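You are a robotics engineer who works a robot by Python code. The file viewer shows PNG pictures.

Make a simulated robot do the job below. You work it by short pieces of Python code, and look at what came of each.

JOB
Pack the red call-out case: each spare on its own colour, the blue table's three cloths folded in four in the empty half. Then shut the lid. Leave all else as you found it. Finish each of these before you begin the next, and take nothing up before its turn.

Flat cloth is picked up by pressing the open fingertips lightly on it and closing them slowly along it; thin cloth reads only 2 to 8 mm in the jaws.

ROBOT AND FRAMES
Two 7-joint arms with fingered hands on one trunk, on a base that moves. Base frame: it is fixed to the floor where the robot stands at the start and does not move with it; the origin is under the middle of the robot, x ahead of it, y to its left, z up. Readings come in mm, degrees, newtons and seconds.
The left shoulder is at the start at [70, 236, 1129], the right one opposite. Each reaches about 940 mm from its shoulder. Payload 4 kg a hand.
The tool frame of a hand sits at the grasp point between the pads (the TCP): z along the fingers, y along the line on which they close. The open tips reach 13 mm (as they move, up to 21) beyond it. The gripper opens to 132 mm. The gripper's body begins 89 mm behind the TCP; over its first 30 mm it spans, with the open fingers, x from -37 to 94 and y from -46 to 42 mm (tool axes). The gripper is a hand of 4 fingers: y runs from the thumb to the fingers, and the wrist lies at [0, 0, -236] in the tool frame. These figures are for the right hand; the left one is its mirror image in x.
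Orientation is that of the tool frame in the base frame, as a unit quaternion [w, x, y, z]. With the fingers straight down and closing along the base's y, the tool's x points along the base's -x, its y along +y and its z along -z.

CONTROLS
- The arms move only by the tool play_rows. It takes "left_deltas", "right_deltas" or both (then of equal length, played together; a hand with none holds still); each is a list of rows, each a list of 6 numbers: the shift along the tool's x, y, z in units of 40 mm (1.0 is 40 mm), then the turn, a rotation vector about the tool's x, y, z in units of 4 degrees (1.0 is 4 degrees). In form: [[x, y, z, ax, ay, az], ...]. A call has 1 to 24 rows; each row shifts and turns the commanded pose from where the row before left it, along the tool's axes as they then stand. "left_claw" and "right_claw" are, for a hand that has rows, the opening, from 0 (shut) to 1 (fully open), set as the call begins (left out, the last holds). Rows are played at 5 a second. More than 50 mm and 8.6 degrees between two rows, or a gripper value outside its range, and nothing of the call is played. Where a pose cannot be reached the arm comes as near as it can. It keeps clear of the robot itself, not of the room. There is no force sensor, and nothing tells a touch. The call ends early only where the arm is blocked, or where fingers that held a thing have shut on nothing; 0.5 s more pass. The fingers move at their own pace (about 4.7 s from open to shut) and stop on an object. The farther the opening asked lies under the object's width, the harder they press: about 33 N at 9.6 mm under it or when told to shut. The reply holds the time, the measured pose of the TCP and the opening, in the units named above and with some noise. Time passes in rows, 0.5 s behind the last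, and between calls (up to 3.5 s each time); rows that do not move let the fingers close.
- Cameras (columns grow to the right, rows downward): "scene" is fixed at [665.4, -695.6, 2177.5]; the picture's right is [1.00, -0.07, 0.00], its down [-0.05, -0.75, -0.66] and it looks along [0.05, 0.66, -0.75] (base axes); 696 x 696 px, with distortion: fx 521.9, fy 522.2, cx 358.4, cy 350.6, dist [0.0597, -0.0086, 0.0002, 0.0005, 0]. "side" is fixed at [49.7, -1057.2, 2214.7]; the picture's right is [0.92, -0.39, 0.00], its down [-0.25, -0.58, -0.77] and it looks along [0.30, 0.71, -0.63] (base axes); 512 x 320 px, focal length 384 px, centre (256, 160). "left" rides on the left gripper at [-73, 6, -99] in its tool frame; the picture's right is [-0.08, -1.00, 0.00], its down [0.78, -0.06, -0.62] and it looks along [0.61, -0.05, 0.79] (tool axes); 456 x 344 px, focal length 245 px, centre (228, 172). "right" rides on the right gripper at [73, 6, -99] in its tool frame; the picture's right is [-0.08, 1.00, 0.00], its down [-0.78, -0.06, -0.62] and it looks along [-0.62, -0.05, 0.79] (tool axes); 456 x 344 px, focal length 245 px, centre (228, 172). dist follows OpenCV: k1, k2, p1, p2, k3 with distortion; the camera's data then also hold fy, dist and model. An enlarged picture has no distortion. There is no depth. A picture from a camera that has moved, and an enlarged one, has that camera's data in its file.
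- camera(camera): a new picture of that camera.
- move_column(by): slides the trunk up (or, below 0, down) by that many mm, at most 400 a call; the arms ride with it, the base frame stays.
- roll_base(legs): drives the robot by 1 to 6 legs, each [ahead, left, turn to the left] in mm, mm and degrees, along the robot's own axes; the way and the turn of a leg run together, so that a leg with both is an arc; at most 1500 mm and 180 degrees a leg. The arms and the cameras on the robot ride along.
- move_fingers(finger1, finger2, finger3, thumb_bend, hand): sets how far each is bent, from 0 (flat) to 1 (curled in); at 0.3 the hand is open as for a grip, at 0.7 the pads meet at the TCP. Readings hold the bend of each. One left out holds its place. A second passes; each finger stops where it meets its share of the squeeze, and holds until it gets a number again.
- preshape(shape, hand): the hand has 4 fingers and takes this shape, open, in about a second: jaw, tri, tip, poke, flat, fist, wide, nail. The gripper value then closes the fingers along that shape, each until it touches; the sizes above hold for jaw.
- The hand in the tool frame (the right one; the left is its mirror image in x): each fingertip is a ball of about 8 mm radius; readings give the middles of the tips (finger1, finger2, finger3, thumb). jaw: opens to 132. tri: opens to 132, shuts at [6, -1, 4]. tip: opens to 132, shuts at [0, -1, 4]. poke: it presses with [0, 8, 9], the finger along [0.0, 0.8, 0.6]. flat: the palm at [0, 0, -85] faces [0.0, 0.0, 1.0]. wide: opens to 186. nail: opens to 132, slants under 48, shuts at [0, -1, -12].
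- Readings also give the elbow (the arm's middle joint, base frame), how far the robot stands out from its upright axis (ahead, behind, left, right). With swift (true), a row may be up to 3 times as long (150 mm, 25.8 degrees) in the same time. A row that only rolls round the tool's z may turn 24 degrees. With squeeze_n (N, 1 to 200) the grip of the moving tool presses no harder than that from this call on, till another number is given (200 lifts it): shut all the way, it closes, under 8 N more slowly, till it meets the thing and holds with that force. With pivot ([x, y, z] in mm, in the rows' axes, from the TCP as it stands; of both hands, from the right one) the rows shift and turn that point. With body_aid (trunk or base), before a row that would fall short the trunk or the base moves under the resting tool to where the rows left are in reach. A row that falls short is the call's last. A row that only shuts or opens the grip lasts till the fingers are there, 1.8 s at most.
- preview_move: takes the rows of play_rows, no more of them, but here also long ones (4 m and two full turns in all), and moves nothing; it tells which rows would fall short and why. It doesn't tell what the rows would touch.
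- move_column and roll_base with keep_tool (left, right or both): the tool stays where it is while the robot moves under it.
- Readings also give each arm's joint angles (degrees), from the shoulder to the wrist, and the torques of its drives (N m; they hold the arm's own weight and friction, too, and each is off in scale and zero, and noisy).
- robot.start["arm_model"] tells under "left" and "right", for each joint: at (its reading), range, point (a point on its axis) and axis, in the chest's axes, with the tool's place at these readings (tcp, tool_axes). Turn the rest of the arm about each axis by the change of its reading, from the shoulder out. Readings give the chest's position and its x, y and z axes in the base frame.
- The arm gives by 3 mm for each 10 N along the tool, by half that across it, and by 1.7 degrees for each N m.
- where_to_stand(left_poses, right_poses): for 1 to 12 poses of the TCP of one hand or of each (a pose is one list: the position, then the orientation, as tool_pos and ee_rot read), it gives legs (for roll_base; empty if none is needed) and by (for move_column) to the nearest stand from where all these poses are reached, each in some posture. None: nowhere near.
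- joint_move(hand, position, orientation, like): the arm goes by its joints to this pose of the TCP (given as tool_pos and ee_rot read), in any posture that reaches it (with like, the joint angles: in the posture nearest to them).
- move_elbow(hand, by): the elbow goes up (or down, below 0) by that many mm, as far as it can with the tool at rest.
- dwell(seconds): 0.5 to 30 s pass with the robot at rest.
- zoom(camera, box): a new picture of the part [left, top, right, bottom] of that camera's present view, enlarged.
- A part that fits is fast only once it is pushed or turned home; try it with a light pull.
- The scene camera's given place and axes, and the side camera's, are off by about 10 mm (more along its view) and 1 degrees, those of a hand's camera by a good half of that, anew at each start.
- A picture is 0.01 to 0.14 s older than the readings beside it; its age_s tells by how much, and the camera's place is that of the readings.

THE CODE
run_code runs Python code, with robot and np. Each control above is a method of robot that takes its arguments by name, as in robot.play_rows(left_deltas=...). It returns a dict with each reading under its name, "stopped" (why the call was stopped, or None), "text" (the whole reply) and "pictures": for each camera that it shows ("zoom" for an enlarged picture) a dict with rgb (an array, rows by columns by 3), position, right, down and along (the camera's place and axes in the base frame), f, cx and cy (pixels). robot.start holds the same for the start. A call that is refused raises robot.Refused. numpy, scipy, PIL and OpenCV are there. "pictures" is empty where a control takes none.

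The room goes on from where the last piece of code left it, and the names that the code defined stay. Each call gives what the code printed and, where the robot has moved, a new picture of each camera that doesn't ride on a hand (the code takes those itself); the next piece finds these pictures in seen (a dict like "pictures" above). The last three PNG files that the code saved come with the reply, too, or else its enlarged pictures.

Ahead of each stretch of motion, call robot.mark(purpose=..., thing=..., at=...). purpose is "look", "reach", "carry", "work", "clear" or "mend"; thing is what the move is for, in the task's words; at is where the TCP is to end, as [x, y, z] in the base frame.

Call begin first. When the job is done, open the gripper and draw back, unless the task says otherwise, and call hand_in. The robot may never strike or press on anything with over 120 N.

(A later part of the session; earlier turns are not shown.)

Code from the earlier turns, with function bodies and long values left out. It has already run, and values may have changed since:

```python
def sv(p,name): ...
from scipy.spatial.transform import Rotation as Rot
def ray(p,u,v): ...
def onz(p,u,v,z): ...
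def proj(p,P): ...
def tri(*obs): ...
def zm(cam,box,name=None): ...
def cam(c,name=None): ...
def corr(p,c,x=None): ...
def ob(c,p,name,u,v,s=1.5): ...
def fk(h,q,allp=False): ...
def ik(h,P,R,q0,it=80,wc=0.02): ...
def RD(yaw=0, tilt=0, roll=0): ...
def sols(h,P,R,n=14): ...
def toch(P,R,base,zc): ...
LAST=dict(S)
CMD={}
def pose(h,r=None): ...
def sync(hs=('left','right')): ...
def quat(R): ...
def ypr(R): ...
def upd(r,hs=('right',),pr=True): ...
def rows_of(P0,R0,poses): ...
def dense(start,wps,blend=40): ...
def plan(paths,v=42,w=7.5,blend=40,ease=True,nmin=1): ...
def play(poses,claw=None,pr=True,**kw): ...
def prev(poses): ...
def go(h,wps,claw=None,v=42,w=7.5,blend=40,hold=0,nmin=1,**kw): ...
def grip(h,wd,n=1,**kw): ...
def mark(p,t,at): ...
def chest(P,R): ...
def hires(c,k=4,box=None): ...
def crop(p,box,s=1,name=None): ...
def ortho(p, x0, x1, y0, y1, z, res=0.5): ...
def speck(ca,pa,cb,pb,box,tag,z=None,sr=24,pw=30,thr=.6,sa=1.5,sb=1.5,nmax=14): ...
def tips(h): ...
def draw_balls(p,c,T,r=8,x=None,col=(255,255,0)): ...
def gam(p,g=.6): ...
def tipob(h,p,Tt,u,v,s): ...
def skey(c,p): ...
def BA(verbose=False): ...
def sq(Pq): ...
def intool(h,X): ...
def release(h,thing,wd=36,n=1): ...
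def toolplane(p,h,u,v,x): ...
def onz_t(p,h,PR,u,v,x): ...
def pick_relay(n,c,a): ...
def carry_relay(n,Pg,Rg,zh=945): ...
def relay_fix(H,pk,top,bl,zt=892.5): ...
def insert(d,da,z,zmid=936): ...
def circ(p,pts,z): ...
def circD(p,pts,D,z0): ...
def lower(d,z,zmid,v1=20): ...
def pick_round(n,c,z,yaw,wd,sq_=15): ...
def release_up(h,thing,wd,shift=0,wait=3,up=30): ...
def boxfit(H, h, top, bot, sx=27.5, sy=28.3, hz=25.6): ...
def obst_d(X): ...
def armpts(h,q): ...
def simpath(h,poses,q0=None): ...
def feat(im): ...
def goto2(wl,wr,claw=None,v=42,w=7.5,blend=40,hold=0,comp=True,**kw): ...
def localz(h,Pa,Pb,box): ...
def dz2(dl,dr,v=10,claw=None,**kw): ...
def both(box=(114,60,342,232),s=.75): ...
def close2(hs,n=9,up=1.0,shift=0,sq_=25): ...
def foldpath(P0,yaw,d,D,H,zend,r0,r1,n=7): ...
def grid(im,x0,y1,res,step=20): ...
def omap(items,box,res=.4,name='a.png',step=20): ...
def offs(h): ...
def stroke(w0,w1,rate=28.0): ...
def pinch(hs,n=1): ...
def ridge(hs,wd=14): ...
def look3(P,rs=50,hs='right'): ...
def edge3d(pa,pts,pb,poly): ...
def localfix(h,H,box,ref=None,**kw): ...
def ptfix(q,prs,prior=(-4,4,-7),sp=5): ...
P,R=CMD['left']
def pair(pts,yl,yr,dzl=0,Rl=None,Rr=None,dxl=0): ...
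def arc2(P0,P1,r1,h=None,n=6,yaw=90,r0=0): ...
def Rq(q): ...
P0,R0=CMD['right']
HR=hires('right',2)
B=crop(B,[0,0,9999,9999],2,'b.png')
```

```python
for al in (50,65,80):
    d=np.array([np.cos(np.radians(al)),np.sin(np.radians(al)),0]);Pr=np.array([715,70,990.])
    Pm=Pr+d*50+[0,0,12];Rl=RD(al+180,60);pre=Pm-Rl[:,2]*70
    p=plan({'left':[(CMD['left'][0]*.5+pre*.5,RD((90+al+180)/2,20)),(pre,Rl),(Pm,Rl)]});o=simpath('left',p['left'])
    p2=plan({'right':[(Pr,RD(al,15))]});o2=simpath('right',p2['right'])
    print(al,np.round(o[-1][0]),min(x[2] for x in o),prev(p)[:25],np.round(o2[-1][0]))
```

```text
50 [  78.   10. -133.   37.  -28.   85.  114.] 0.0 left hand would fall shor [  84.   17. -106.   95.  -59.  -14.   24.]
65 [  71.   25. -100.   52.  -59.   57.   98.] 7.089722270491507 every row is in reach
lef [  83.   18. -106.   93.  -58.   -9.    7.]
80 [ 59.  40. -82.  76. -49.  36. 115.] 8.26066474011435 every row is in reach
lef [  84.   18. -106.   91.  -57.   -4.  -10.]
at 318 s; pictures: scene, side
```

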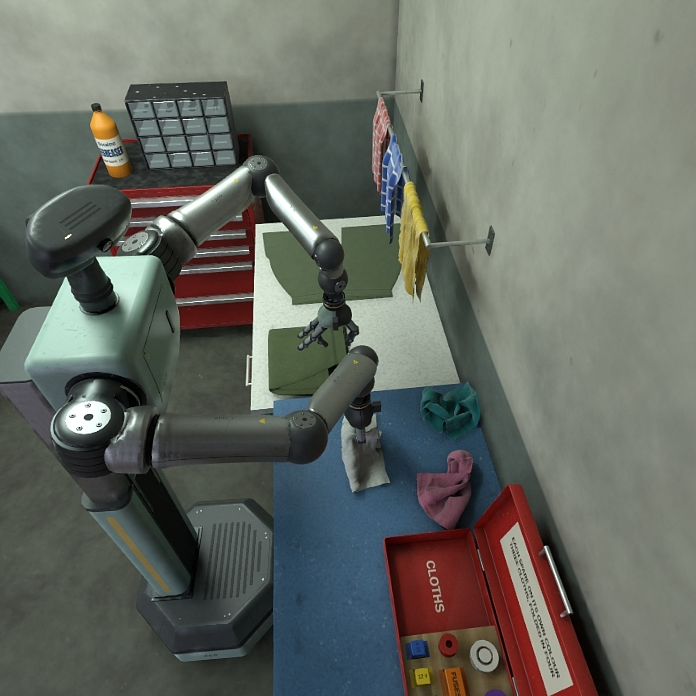

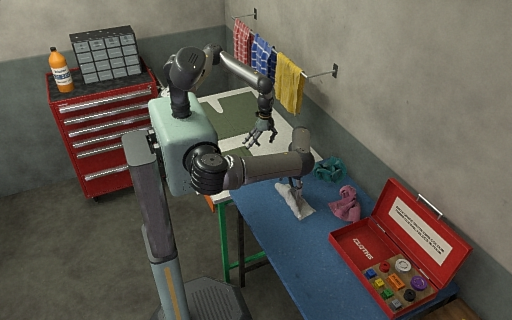

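```python
al=78;d=np.array([np.cos(np.radians(al)),np.sin(np.radians(al)),0]);Pr=np.array([715,70,990.])
Pm=Pr+d*50+[0,0,12];Rl=RD(al+180,60);pre=Pm-Rl[:,2]*75
p=plan({'left':[(np.array([705,270,1085.]),RD(175,10)),(pre,Rl)],'right':[(np.array([724,82,978.]),RD(38,7)),(Pr,RD(72,15))]},v=25,w=8);print(len(p['left']),prev(p)[:25])
mark('mend','white cloth: pass the fold end to the left hand',Pm)
play(p,{'left':40});print(LAST['right_fingertips'])
A=zm('scene',[310,385,410,485],'a.png');HL=hires('left',2);sv(HL,'b.png');HR=hires('right',2);sv(HR,'c.png')
```

```text
24 every row is in reach
lef
left [ 738.8  181.4 1039.7] ypr [-102.2   60.2   -0.2] w 40.0 q [65, 45, -84, 73, -56, 45, 109] t 323.6
right [714.3  68.8 990.3] ypr [71.7 14.6  0. ] w 8.4 q [85, 18, -107, 93, -57, -7, 1] t 323.6
[[22.9, 78.0, 3.3], [-0.5, 5.6, 2.4], [-22.8, 78.5, 4.2], [0.1, -11.8, 2.8]]
at 324 s; pictures: scene, side, a.png, b.png, c.png
```

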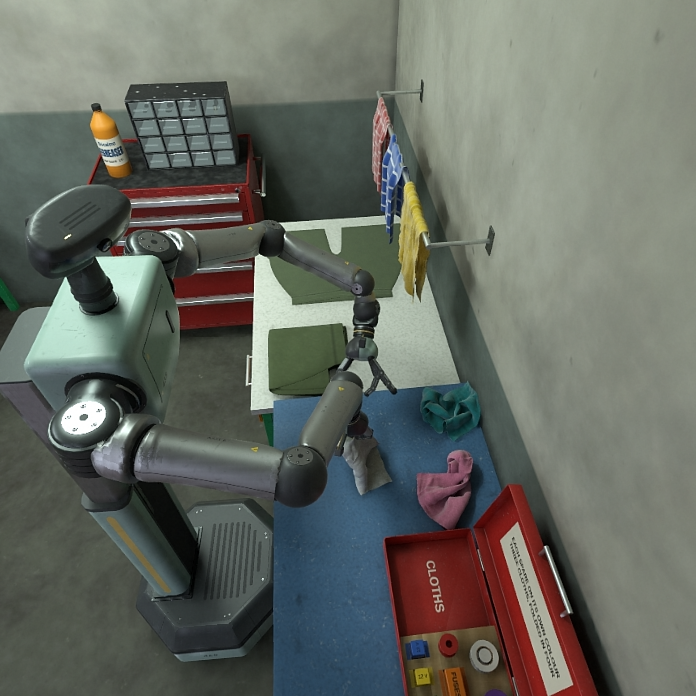

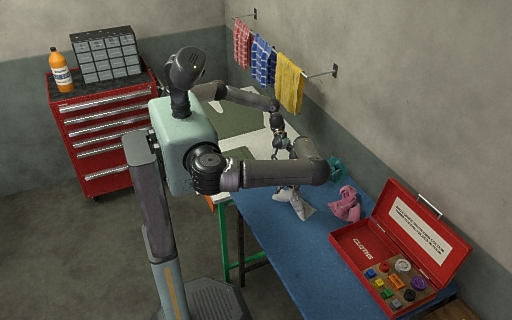

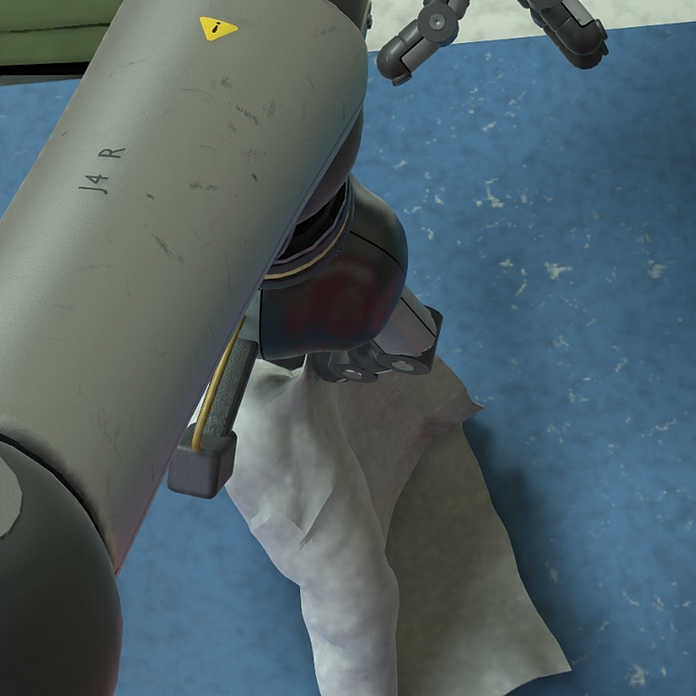

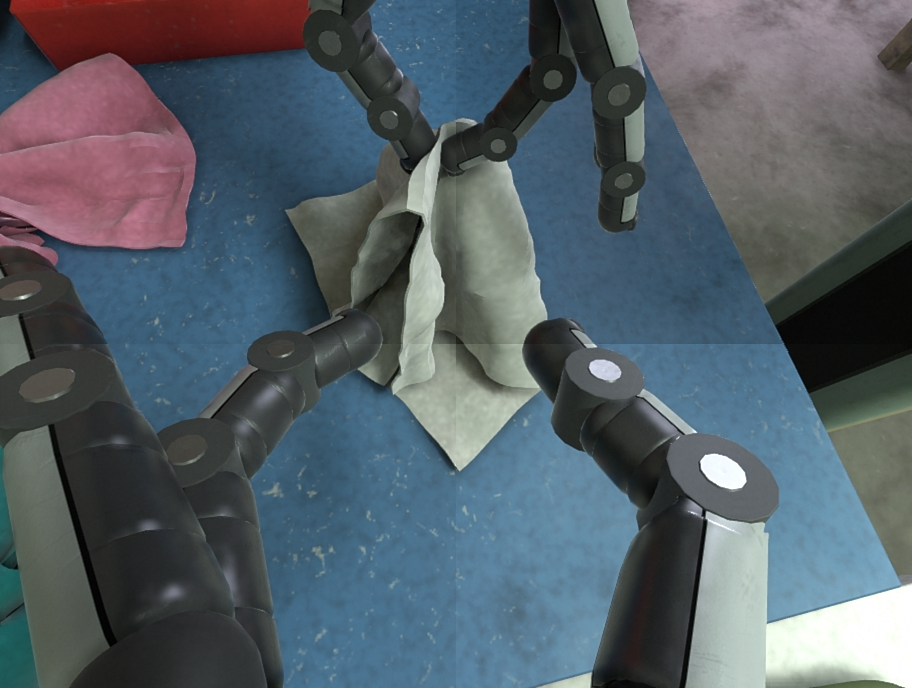

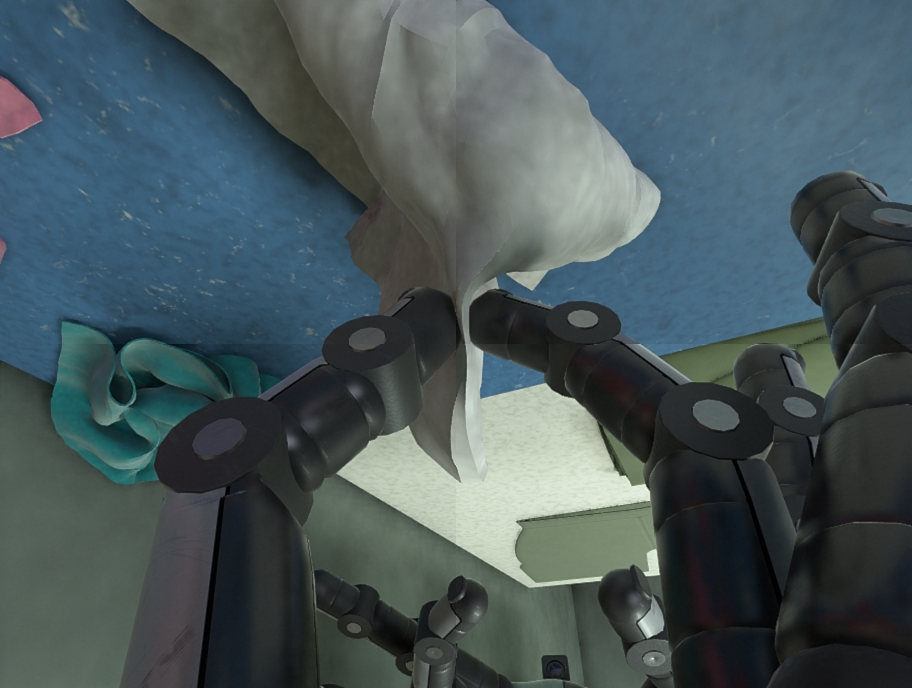

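```python
Lc=corr(HL,'left');Rc=corr(HR,'right')
print('M',tri((Lc,415,211),(Rc,470,482)))
print('right tips in left cam',proj(Lc,tips('right')),tips('right'))
print('left tips in right cam',proj(Rc,tips('left')),tips('left'))
print('left tips in left cam',proj(Lc,tips('left')))
for s in (40,50,60,70): 
    o,dd=ray(Lc,415,211); 
    ts=np.linspace(100,300,400);Q=o+ts[:,None]*dd;i=np.argmin(abs((Q-pose('right')[0])@d-s));print(s,Q[i],proj(Rc,Q[i]))
```

```text
M (array([ 737.1,  114.3, 1011.3]), [3.7, 3.7])
right tips in left cam [[623.2 159.4]
 [471.6 162.2]
 [631.1 220.7]
 [434.5 156.5]] [[633.6  73.  981.3]
 [709.3  71.6 988.1]
 [647.  115.4 991.9]
 [725.7  65.7 987.6]]
left tips in right cam [[256.7 707.6]
 [447.8 613.3]
 [300.1 598.1]
 [607.5 607.9]] [[ 836.   157.7 1064.9]
 [ 765.3  170.9 1037. ]
 [ 842.4  179.8 1024.9]
 [ 708.3  184.7 1037.1]]
left tips in left cam [[ 11.9 271.1]
 [353.3 331.6]
 [ 86.9 414.4]
 [559.5 348.5]]
40 [ 739.7  104.4 1000.2] [437.  439.6]
50 [ 740.7  114.3 1013.4] [447.1 493. ]
60 [ 741.7  124.3 1026.6] [457.3 546.6]
70 [ 742.7  134.3 1039.7] [467.5 600.4]
at 324 s; pictures: none, as the robot has not moved
```

```python
Rl=RD(255,60);T=np.array([738.5,112.5,1000.])
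mark('reach','white cloth: end of the fold line',T)
go('left',[(T-Rl[:,2]*35,Rl),(T,Rl)],claw=32,v=12,blend=10,squeeze_n=12)
HL=hires('left',4,(114,86,342,258));sv(HL,'b.png');HR=hires('right',4,(114,130,342,302));sv(HR,'c.png')
```

```text
left [ 737.8  111.  1000.6] ypr [-104.7   60.2    0.2] w 31.0 q [63, 34, -85, 66, -54, 42, 108] t 325.6
at 326 s; pictures: scene, side, b.png, c.png
```

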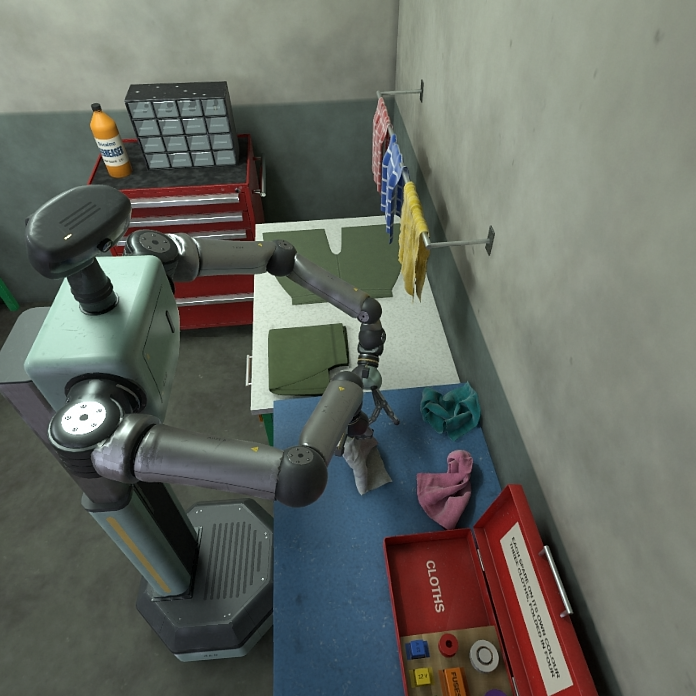

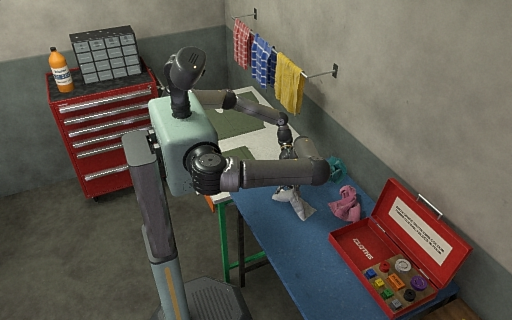

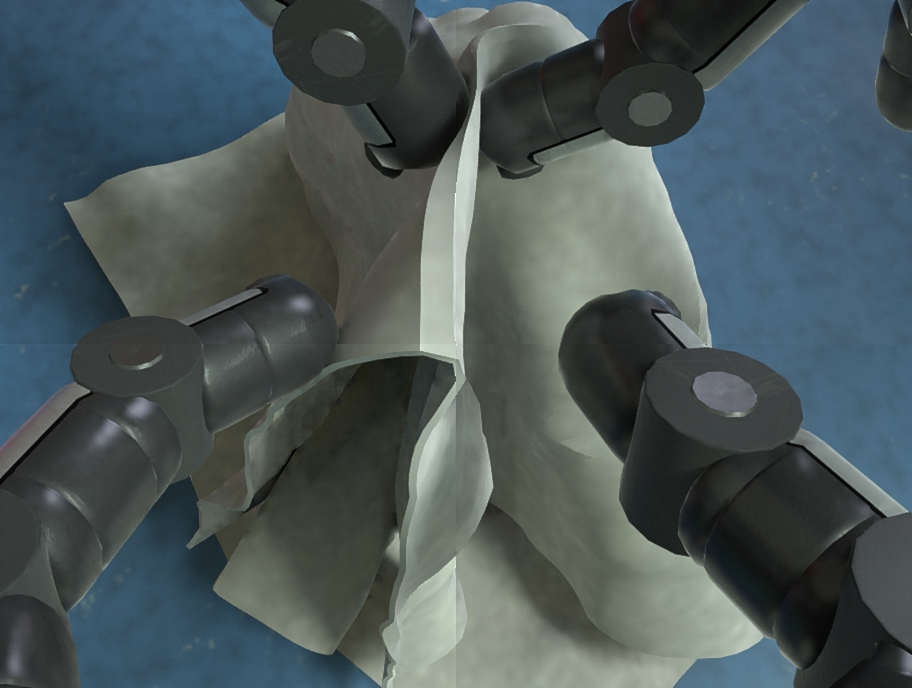

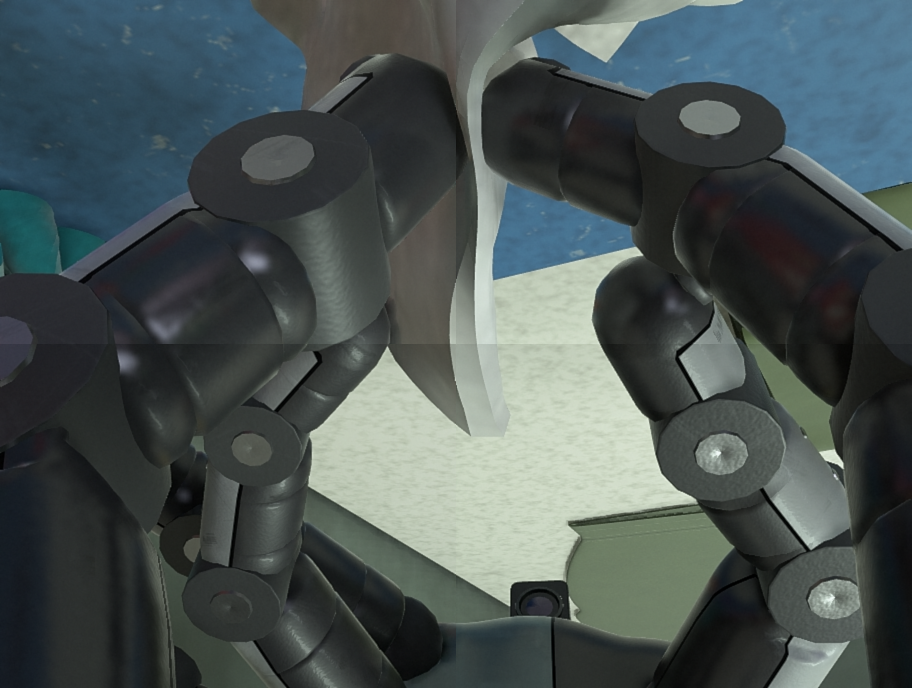

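```python
grip('left',0,2,squeeze_n=12);print(LAST['left_fingertips'])
HL=hires('left',4,(114,86,342,258));sv(HL,'b.png');HR=hires('right',4,(114,130,342,302));sv(HR,'c.png')
```

```text
left [ 738.   111.4 1000.7] ypr [-104.7   60.2    0.2] w 0.0 q [63, 34, -85, 66, -54, 42, 108] t 328.1
[[-23.9, 87.1, 0.1], [0.8, 9.3, 7.0], [22.8, 87.3, -0.7], [-0.3, -8.1, 4.9]]
at 328 s; pictures: scene, side, b.png, c.png
```

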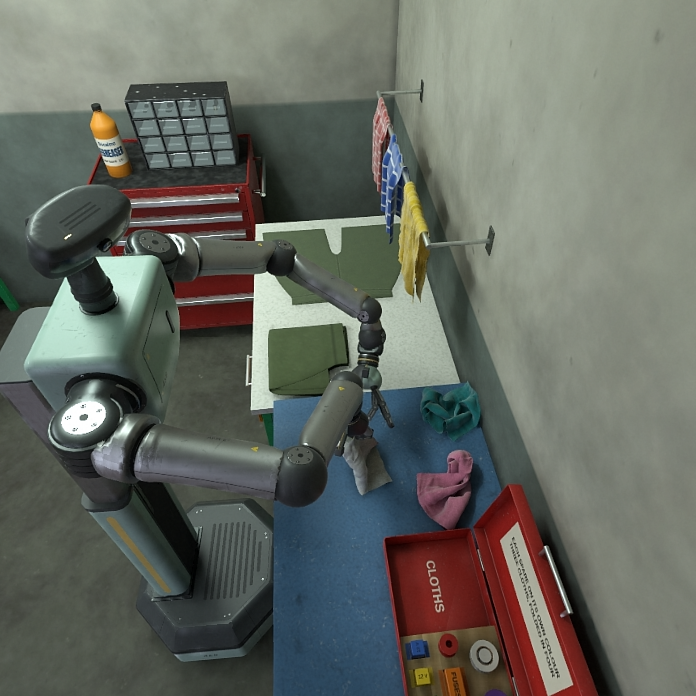

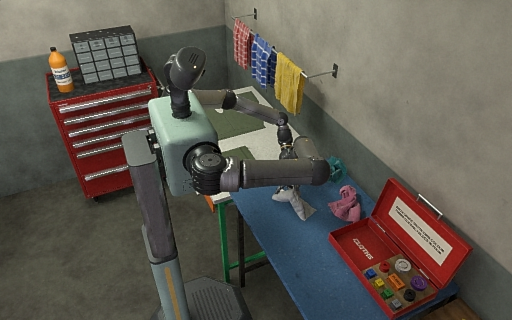

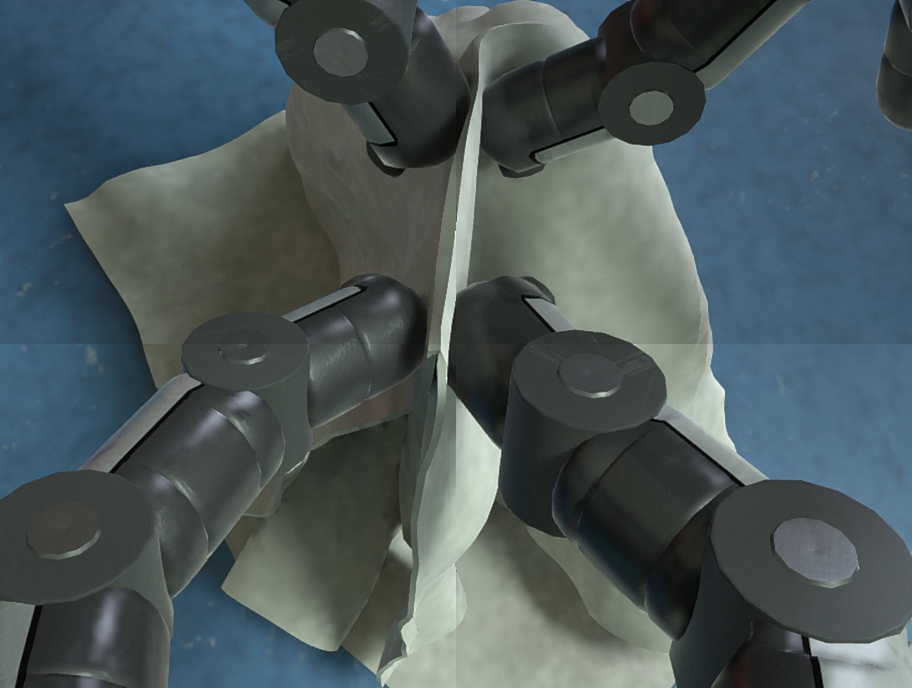

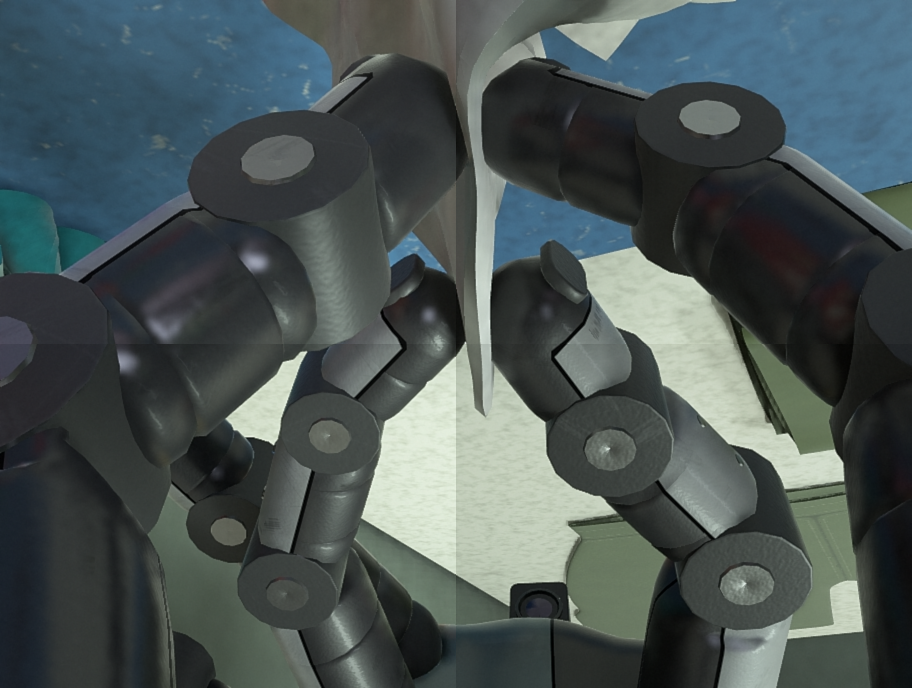

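```python
mark('clear','white cloth',(680,-70,1110))
P0,R0=CMD['right']
pr=[(P0,R0)]*2+plan({'right':[(P0+[-6,-20,25],R0),(np.array([690,-20,1060.]),RD(80,35))]},v=20)['right']
play({'right':pr},{'right':60})
mark('work','white cloth: hang it from the fold end',(690,140,1225))
p=plan({'left':[(np.array([728,120,1090.]),RD(250,30)),(np.array([710,130,1180.]),RD(220,5)),(np.array([695,138,1220.]),RD(160,0)),(np.array([690,140,1225.]),RD(90,0))],
        'right':[(np.array([685,-50,1085.]),RD(85,50)),(np.array([685,-70,1110.]),RD(90,60)),(np.array([688,-72,1115.]),RD(90,60)),(np.array([690,-72,1118.]),RD(90,60))]},v=20,w=7.5);print(len(p['left']),prev(p)[:25])
if prev(p).startswith('every'):
    play(p);print(LAST['left_fingertips'])
```

```text
right [ 689.7  -20.5 1060.2] ypr [80.4 34.9  0.4] w 59.6 q [86, 50, -104, 113, -41, 2, -21] t 332.0
29 every row is in reach
lef
left [ 689.7  140.  1225.2] ypr [89.8  0.2  0.1] w 0.0 q [133, 18, -126, 109, -57, 31, -2] t 339.9
right [ 689.   -71.9 1118.6] ypr [90.1 59.8  0.1] w 59.6 q [82, 63, -104, 106, -27, 35, -39] t 339.9
[[-23.4, 77.4, 3.7], [0.8, 9.3, 7.0], [23.1, 88.1, -0.5], [-0.1, -6.9, 5.4]]
at 340 s; pictures: scene, side
```

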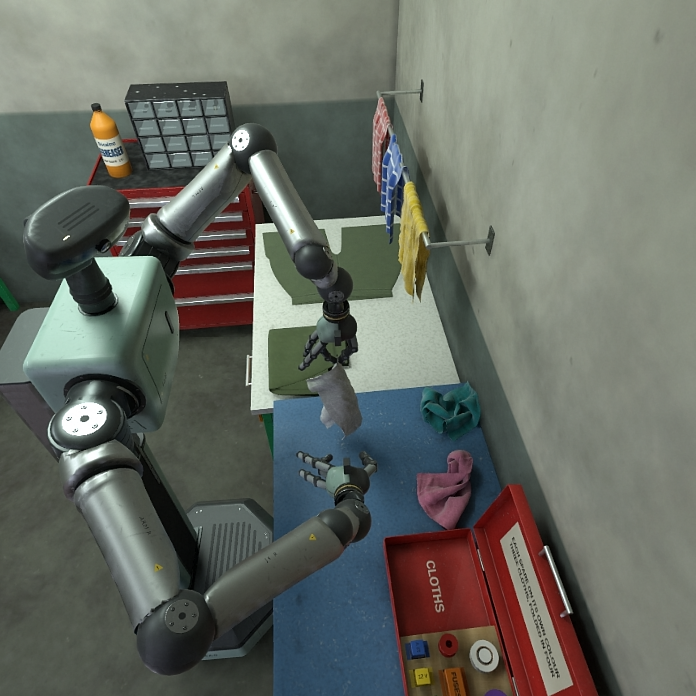

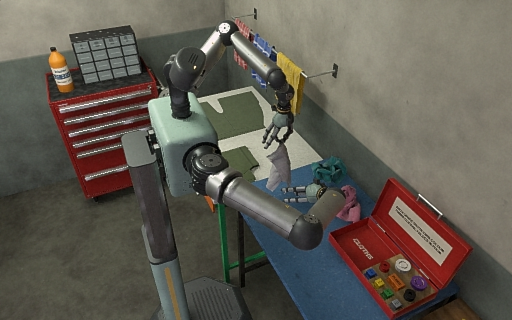

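```python
A=zm('scene',[280,340,400,460],'a.png');B=zm('side',[230,115,358,195]);B=crop(gam(B,.8),[0,0,9999,9999],2,'b.png');HR=hires('right',2);sv(gam(HR,.8),'c.png')
```

```text
at 342 s; pictures: a.png, b.png, c.png
```

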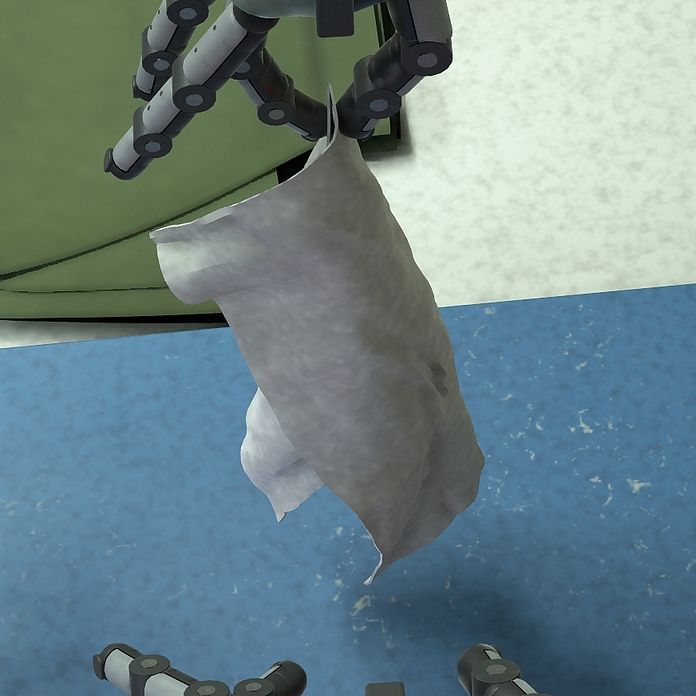

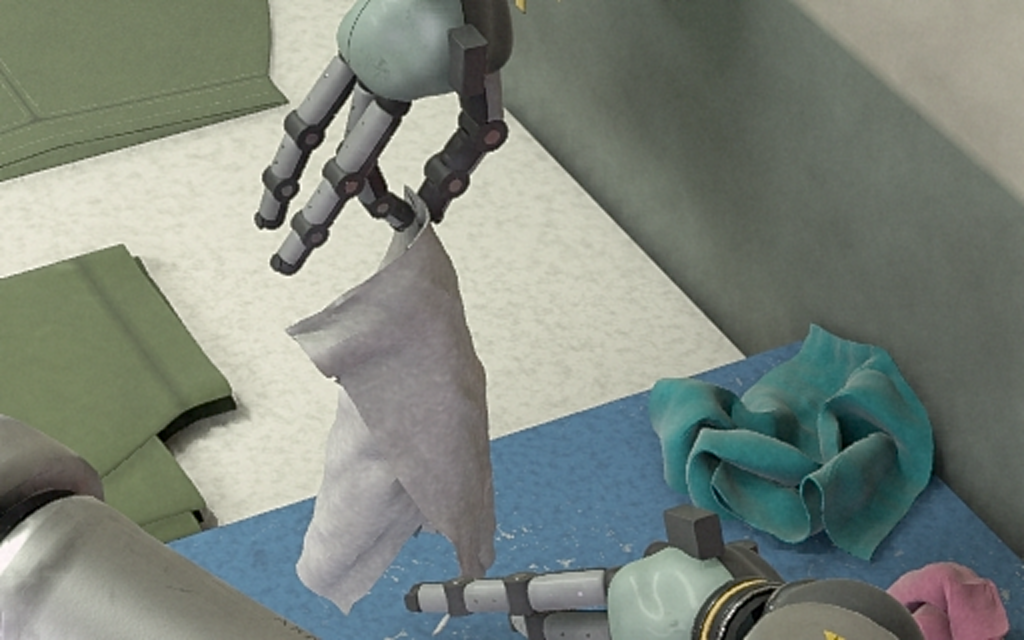

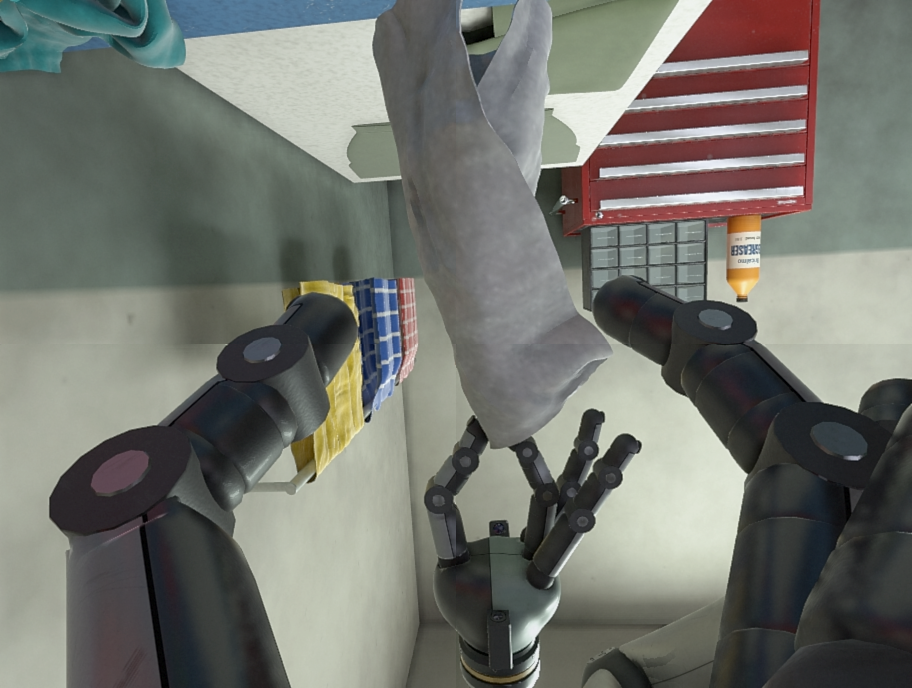

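```python
HL=hires('left',4,(114,0,342,258));sv(HL,'b.png')
Ac=corr(A,'scene');Bc=corr(B,'side');Rc=corr(HR,'right');Lc=corr(HL,'left')
X=tri((Ac,150,235),(Bc,287,330),(Rc,612,352));print(X,proj(Lc,X[0]))
print(tri((Ac,278,520),(Bc,346,612)),tri((Ac,368,583),(Bc,472,585)))
A2=zm('scene',[300,355,350,405],'a.png')
B2=zm('side',[255,135,303,165]);B2=crop(gam(B2,.8),[0,0,9999,9999],2,'c.png')
```

```text
(array([ 603.2,  125.9, 1163.2]), [2.4, 2.6, 0.4]) [  4.  540.3]
(array([647.3, 128.2, 933.4]), [0.6, 0.6]) (array([ 686.2,   43.2, 1011.7]), [4.2, 4.2])
at 342 s; pictures: b.png, a.png, c.png
```

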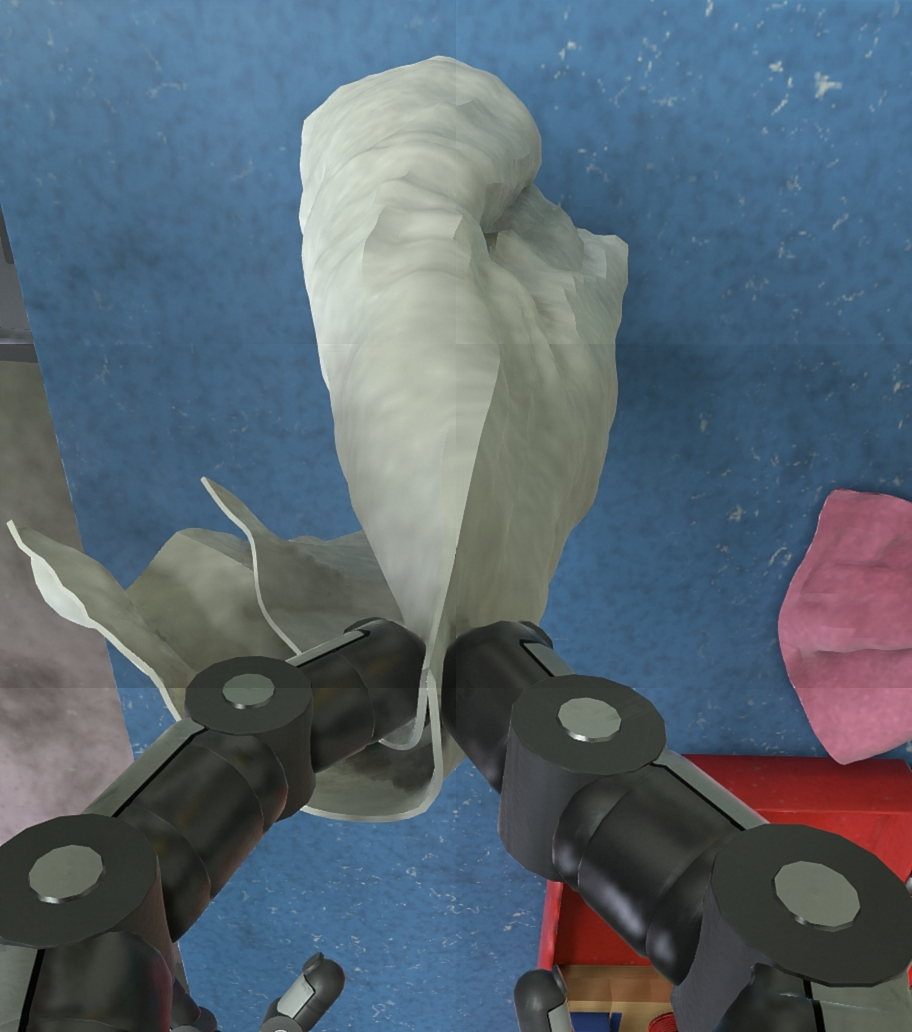

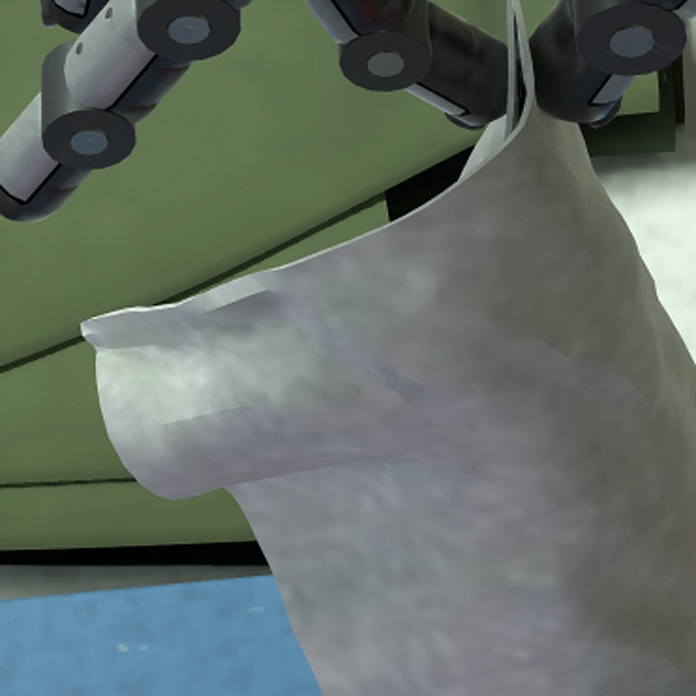

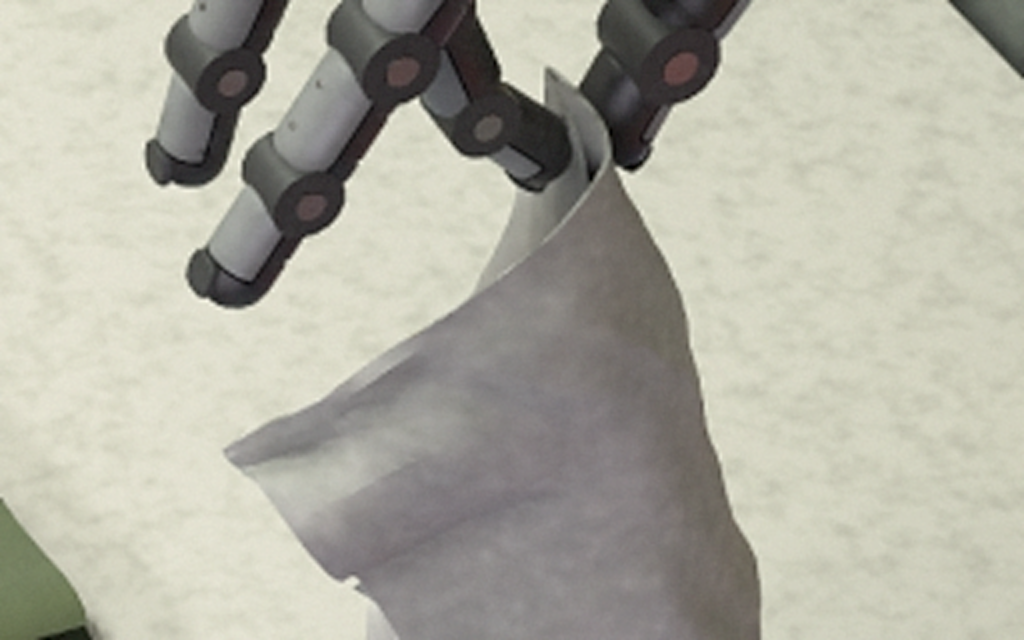

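```python
o,dd=ray(Lc,203,479);G=tips('left')[[1,3]].mean(0)
for t in (150,165,180,195,210): print(o+t*dd,np.linalg.norm(o+t*dd-G))
mark('work','white cloth: turn its corners toward the right hand',(690,140,1225))
go('left',[(np.array([690,140,1225.]),RD(200,0,0))],w=7.5)
r=robot.dwell(seconds=1.0);upd(r,('left',),False);print(LAST['left_fingertips'])
```

```text
[ 652.3  159.3 1199.7] 45.47934236949867
[ 649.   152.8 1186.6] 52.804513229797166
[ 645.6  146.4 1173.5] 62.91472524385347
[ 642.3  139.9 1160.3] 74.68740648585492
[ 638.9  133.4 1147.2] 87.45372903802928
left [ 689.7  139.6 1224.3] ypr [-160.3   -0.2    0.2] w 0.0 q [124, 22, -114, 107, -71, 26, 104] t 345.4
[[-23.4, 77.4, 3.7], [0.8, 9.3, 7.0], [23.1, 88.1, -0.5], [-0.1, -6.9, 5.4]]
at 347 s; pictures: scene, side
```

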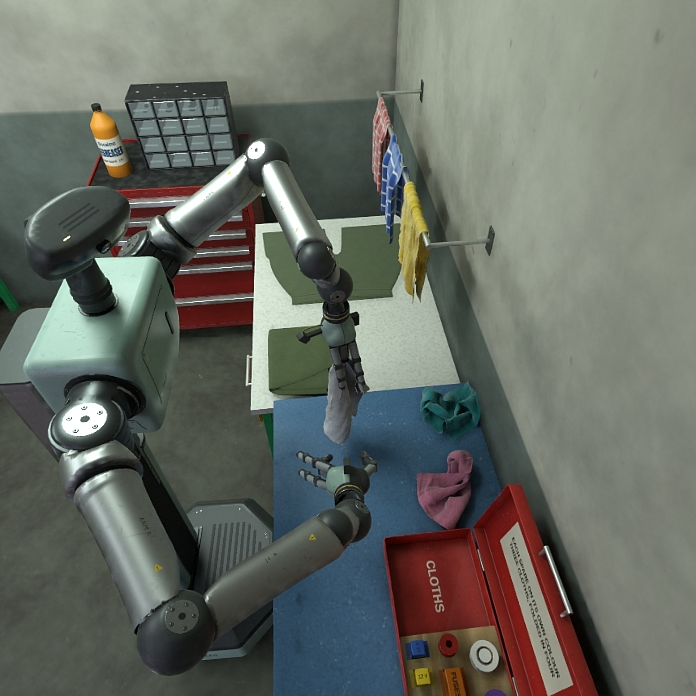

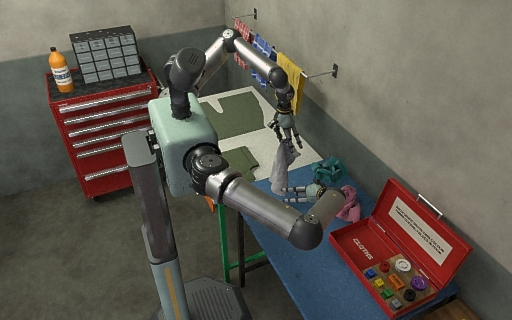

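```python
A=zm('scene',[305,360,375,430],'a.png');B=zm('side',[255,135,335,185]);B=crop(gam(B,.8),[0,0,9999,9999],2,'b.png');C=hires('right',4,(114,86,342,258));sv(gam(C,.8),'c.png')
```

```text
at 347 s; pictures: a.png, b.png, c.png
```

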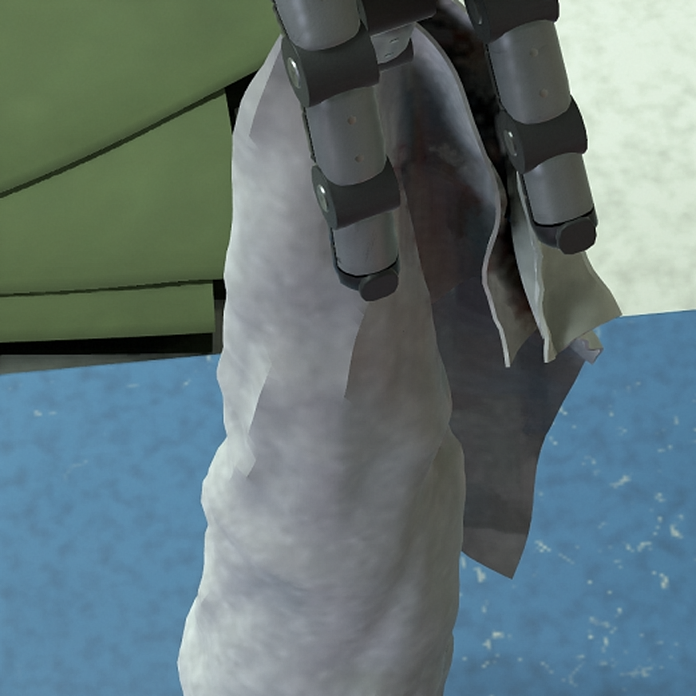

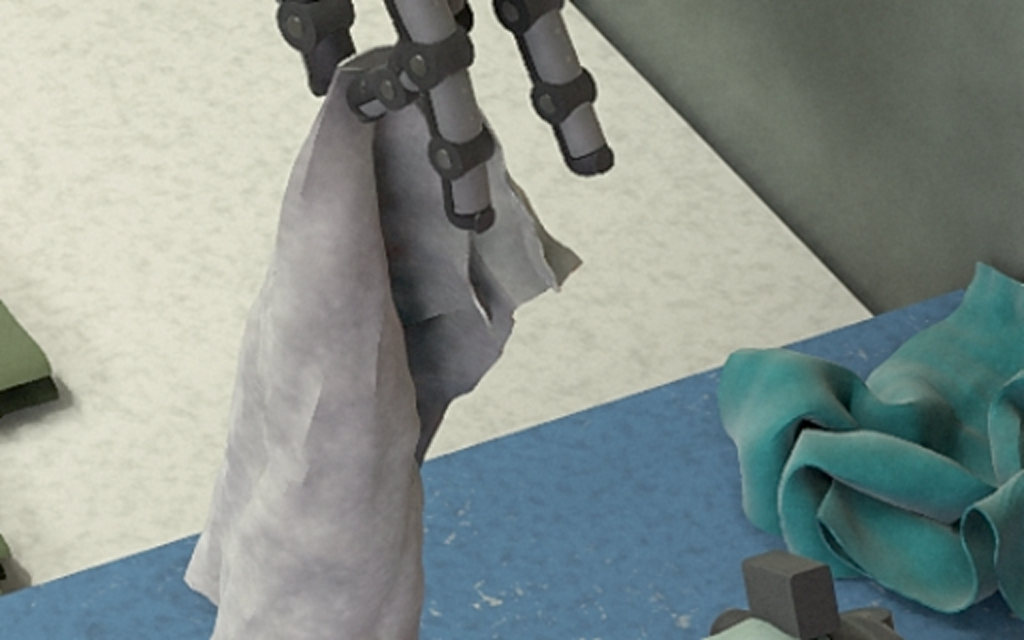

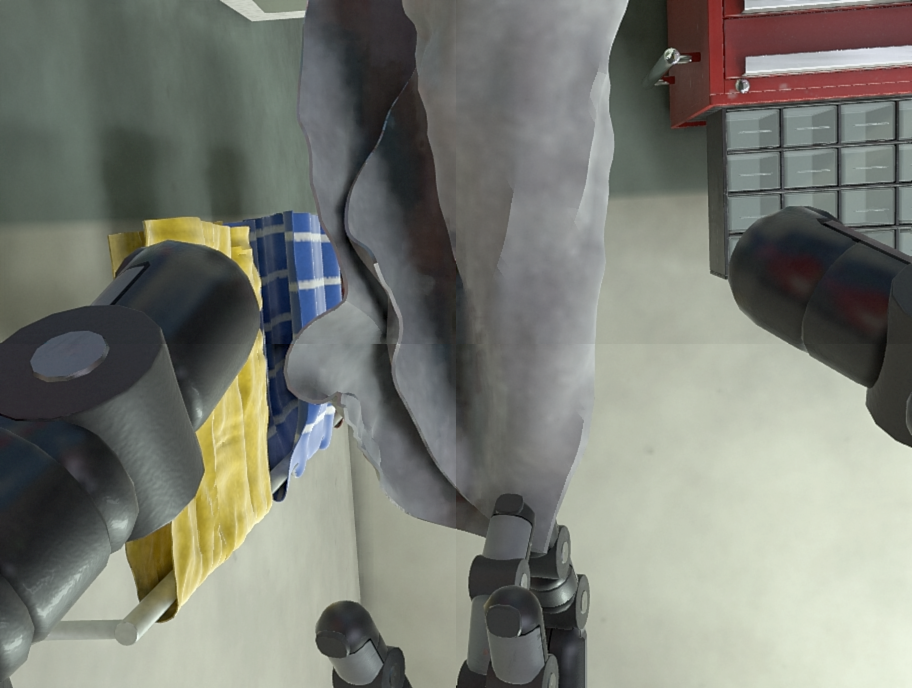

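```python
Ac=corr(A,'scene');Bc=corr(B,'side');Cc=corr(C,'right')
XB=tri((Ac,507,366),(Bc,490,328),(Cc,376,264));XA=tri((Ac,547,361),(Bc,558,290),(Cc,337,400));XK=tri((Ac,621,317),(Bc,582,262),(Cc,286,372))
print('B',XB,'A',XA,'kink',XK);G=tips('left')[[1,3]].mean(0);print(G,np.linalg.norm(XB[0]-G),np.linalg.norm(XA[0]-G))
print('B edge');edge3d(Bc,[(480,305),(470,270),(471,235)],Cc,[(376,264),(393,300),(401,330),(393,365),(420,430),(457,490),(490,515)])
```

```text
B (array([ 725. ,   95.2, 1122.9]), [1.8, 2.0, 0.4]) A (array([ 734.1,   68.5, 1157.8]), [1.2, 1.2, 0.6]) kink (array([ 752.7,   85.2, 1152. ]), [1.1, 1.2, 0.8])
[ 690.2  138.5 1218.4] 110.476584883055 102.4346127789163
B edge
(480, 305) [ 720.4   97.3 1135.5] [0.0, 0.0]
(470, 270) [ 720.3  105.8 1145. ] [0.0, 0.0]
(471, 235) [ 723.7  112.8 1154.3] [0.0, 0.0]
at 347 s; pictures: none, as the robot has not moved
```

```python
p=plan({'left':[(np.array([715,135,1225.]),RD(110,10)),(np.array([745,135,1225.]),RD(40,35)),(np.array([760,135,1225.]),RD(5,62))]},v=25,w=8);print(len(p['left']),prev(p)[:200])
o=simpath('left',p['left']);print(np.round(o[-1][0]),min(x[2] for x in o))
```

```text
28 every row is in reach
left fingertips at the last pose, as now bent (base frame): [[767.0, 213.0, 1244.0], [765.0, 145.0, 1222.0], [741.0, 221.0, 1205.0], [765.0, 128.0, 1223.0]]
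[ 129.   -7. -133.  129.  -77.  -39.  -36.] 6.595297194620073
at 347 s; pictures: scene, side
```

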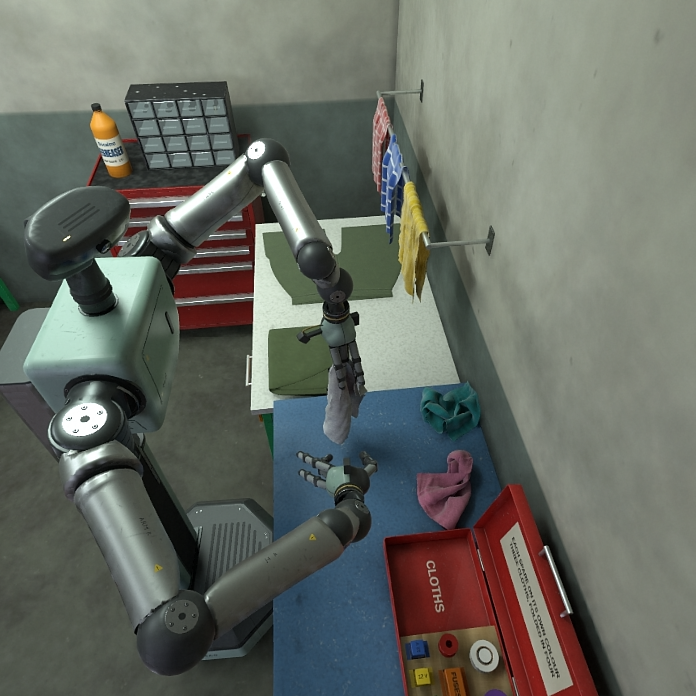

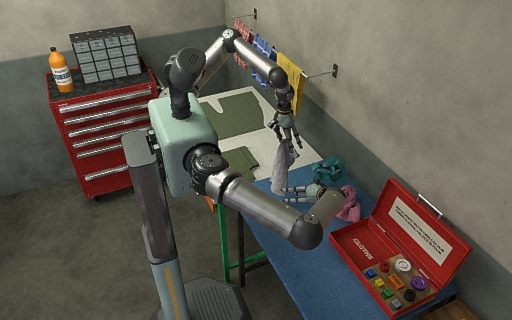

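```python
mark('work','white cloth: let its top edges hang straight',(760,135,1225))
play(p);print(LAST['left_fingertips'])
```

```text
left [ 759.6  133.7 1225.6] ypr [ 4.8 62.1 -0.1] w 0.0 q [133, -11, -136, 130, -72, -38, -34] t 354.0
[[-23.4, 77.4, 3.7], [0.8, 9.3, 7.0], [23.1, 88.1, -0.5], [-0.1, -6.9, 5.4]]
at 354 s; pictures: scene, side
```

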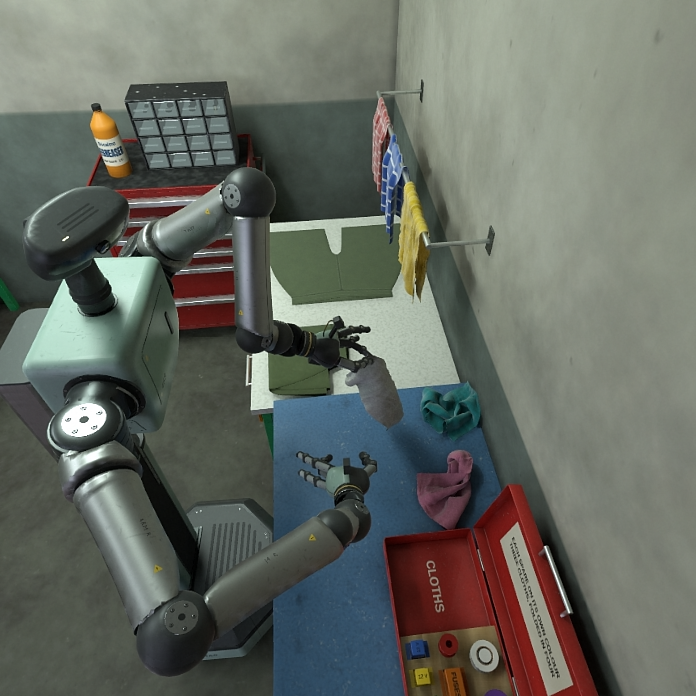

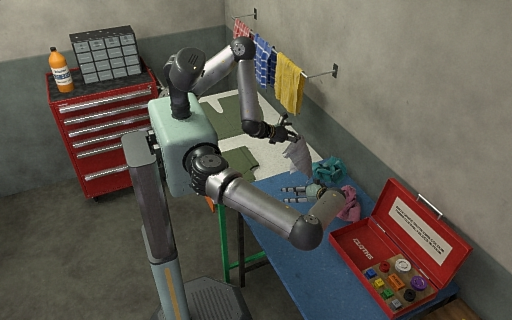

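```python
A=zm('scene',[305,340,425,460],'a.png');B=zm('side',[245,125,373,205]);B=crop(gam(B,.8),[0,0,9999,9999],2,'b.png');C=hires('right',2);sv(gam(C,.8),'c.png')
```

```text
at 356 s; pictures: a.png, b.png, c.png
```

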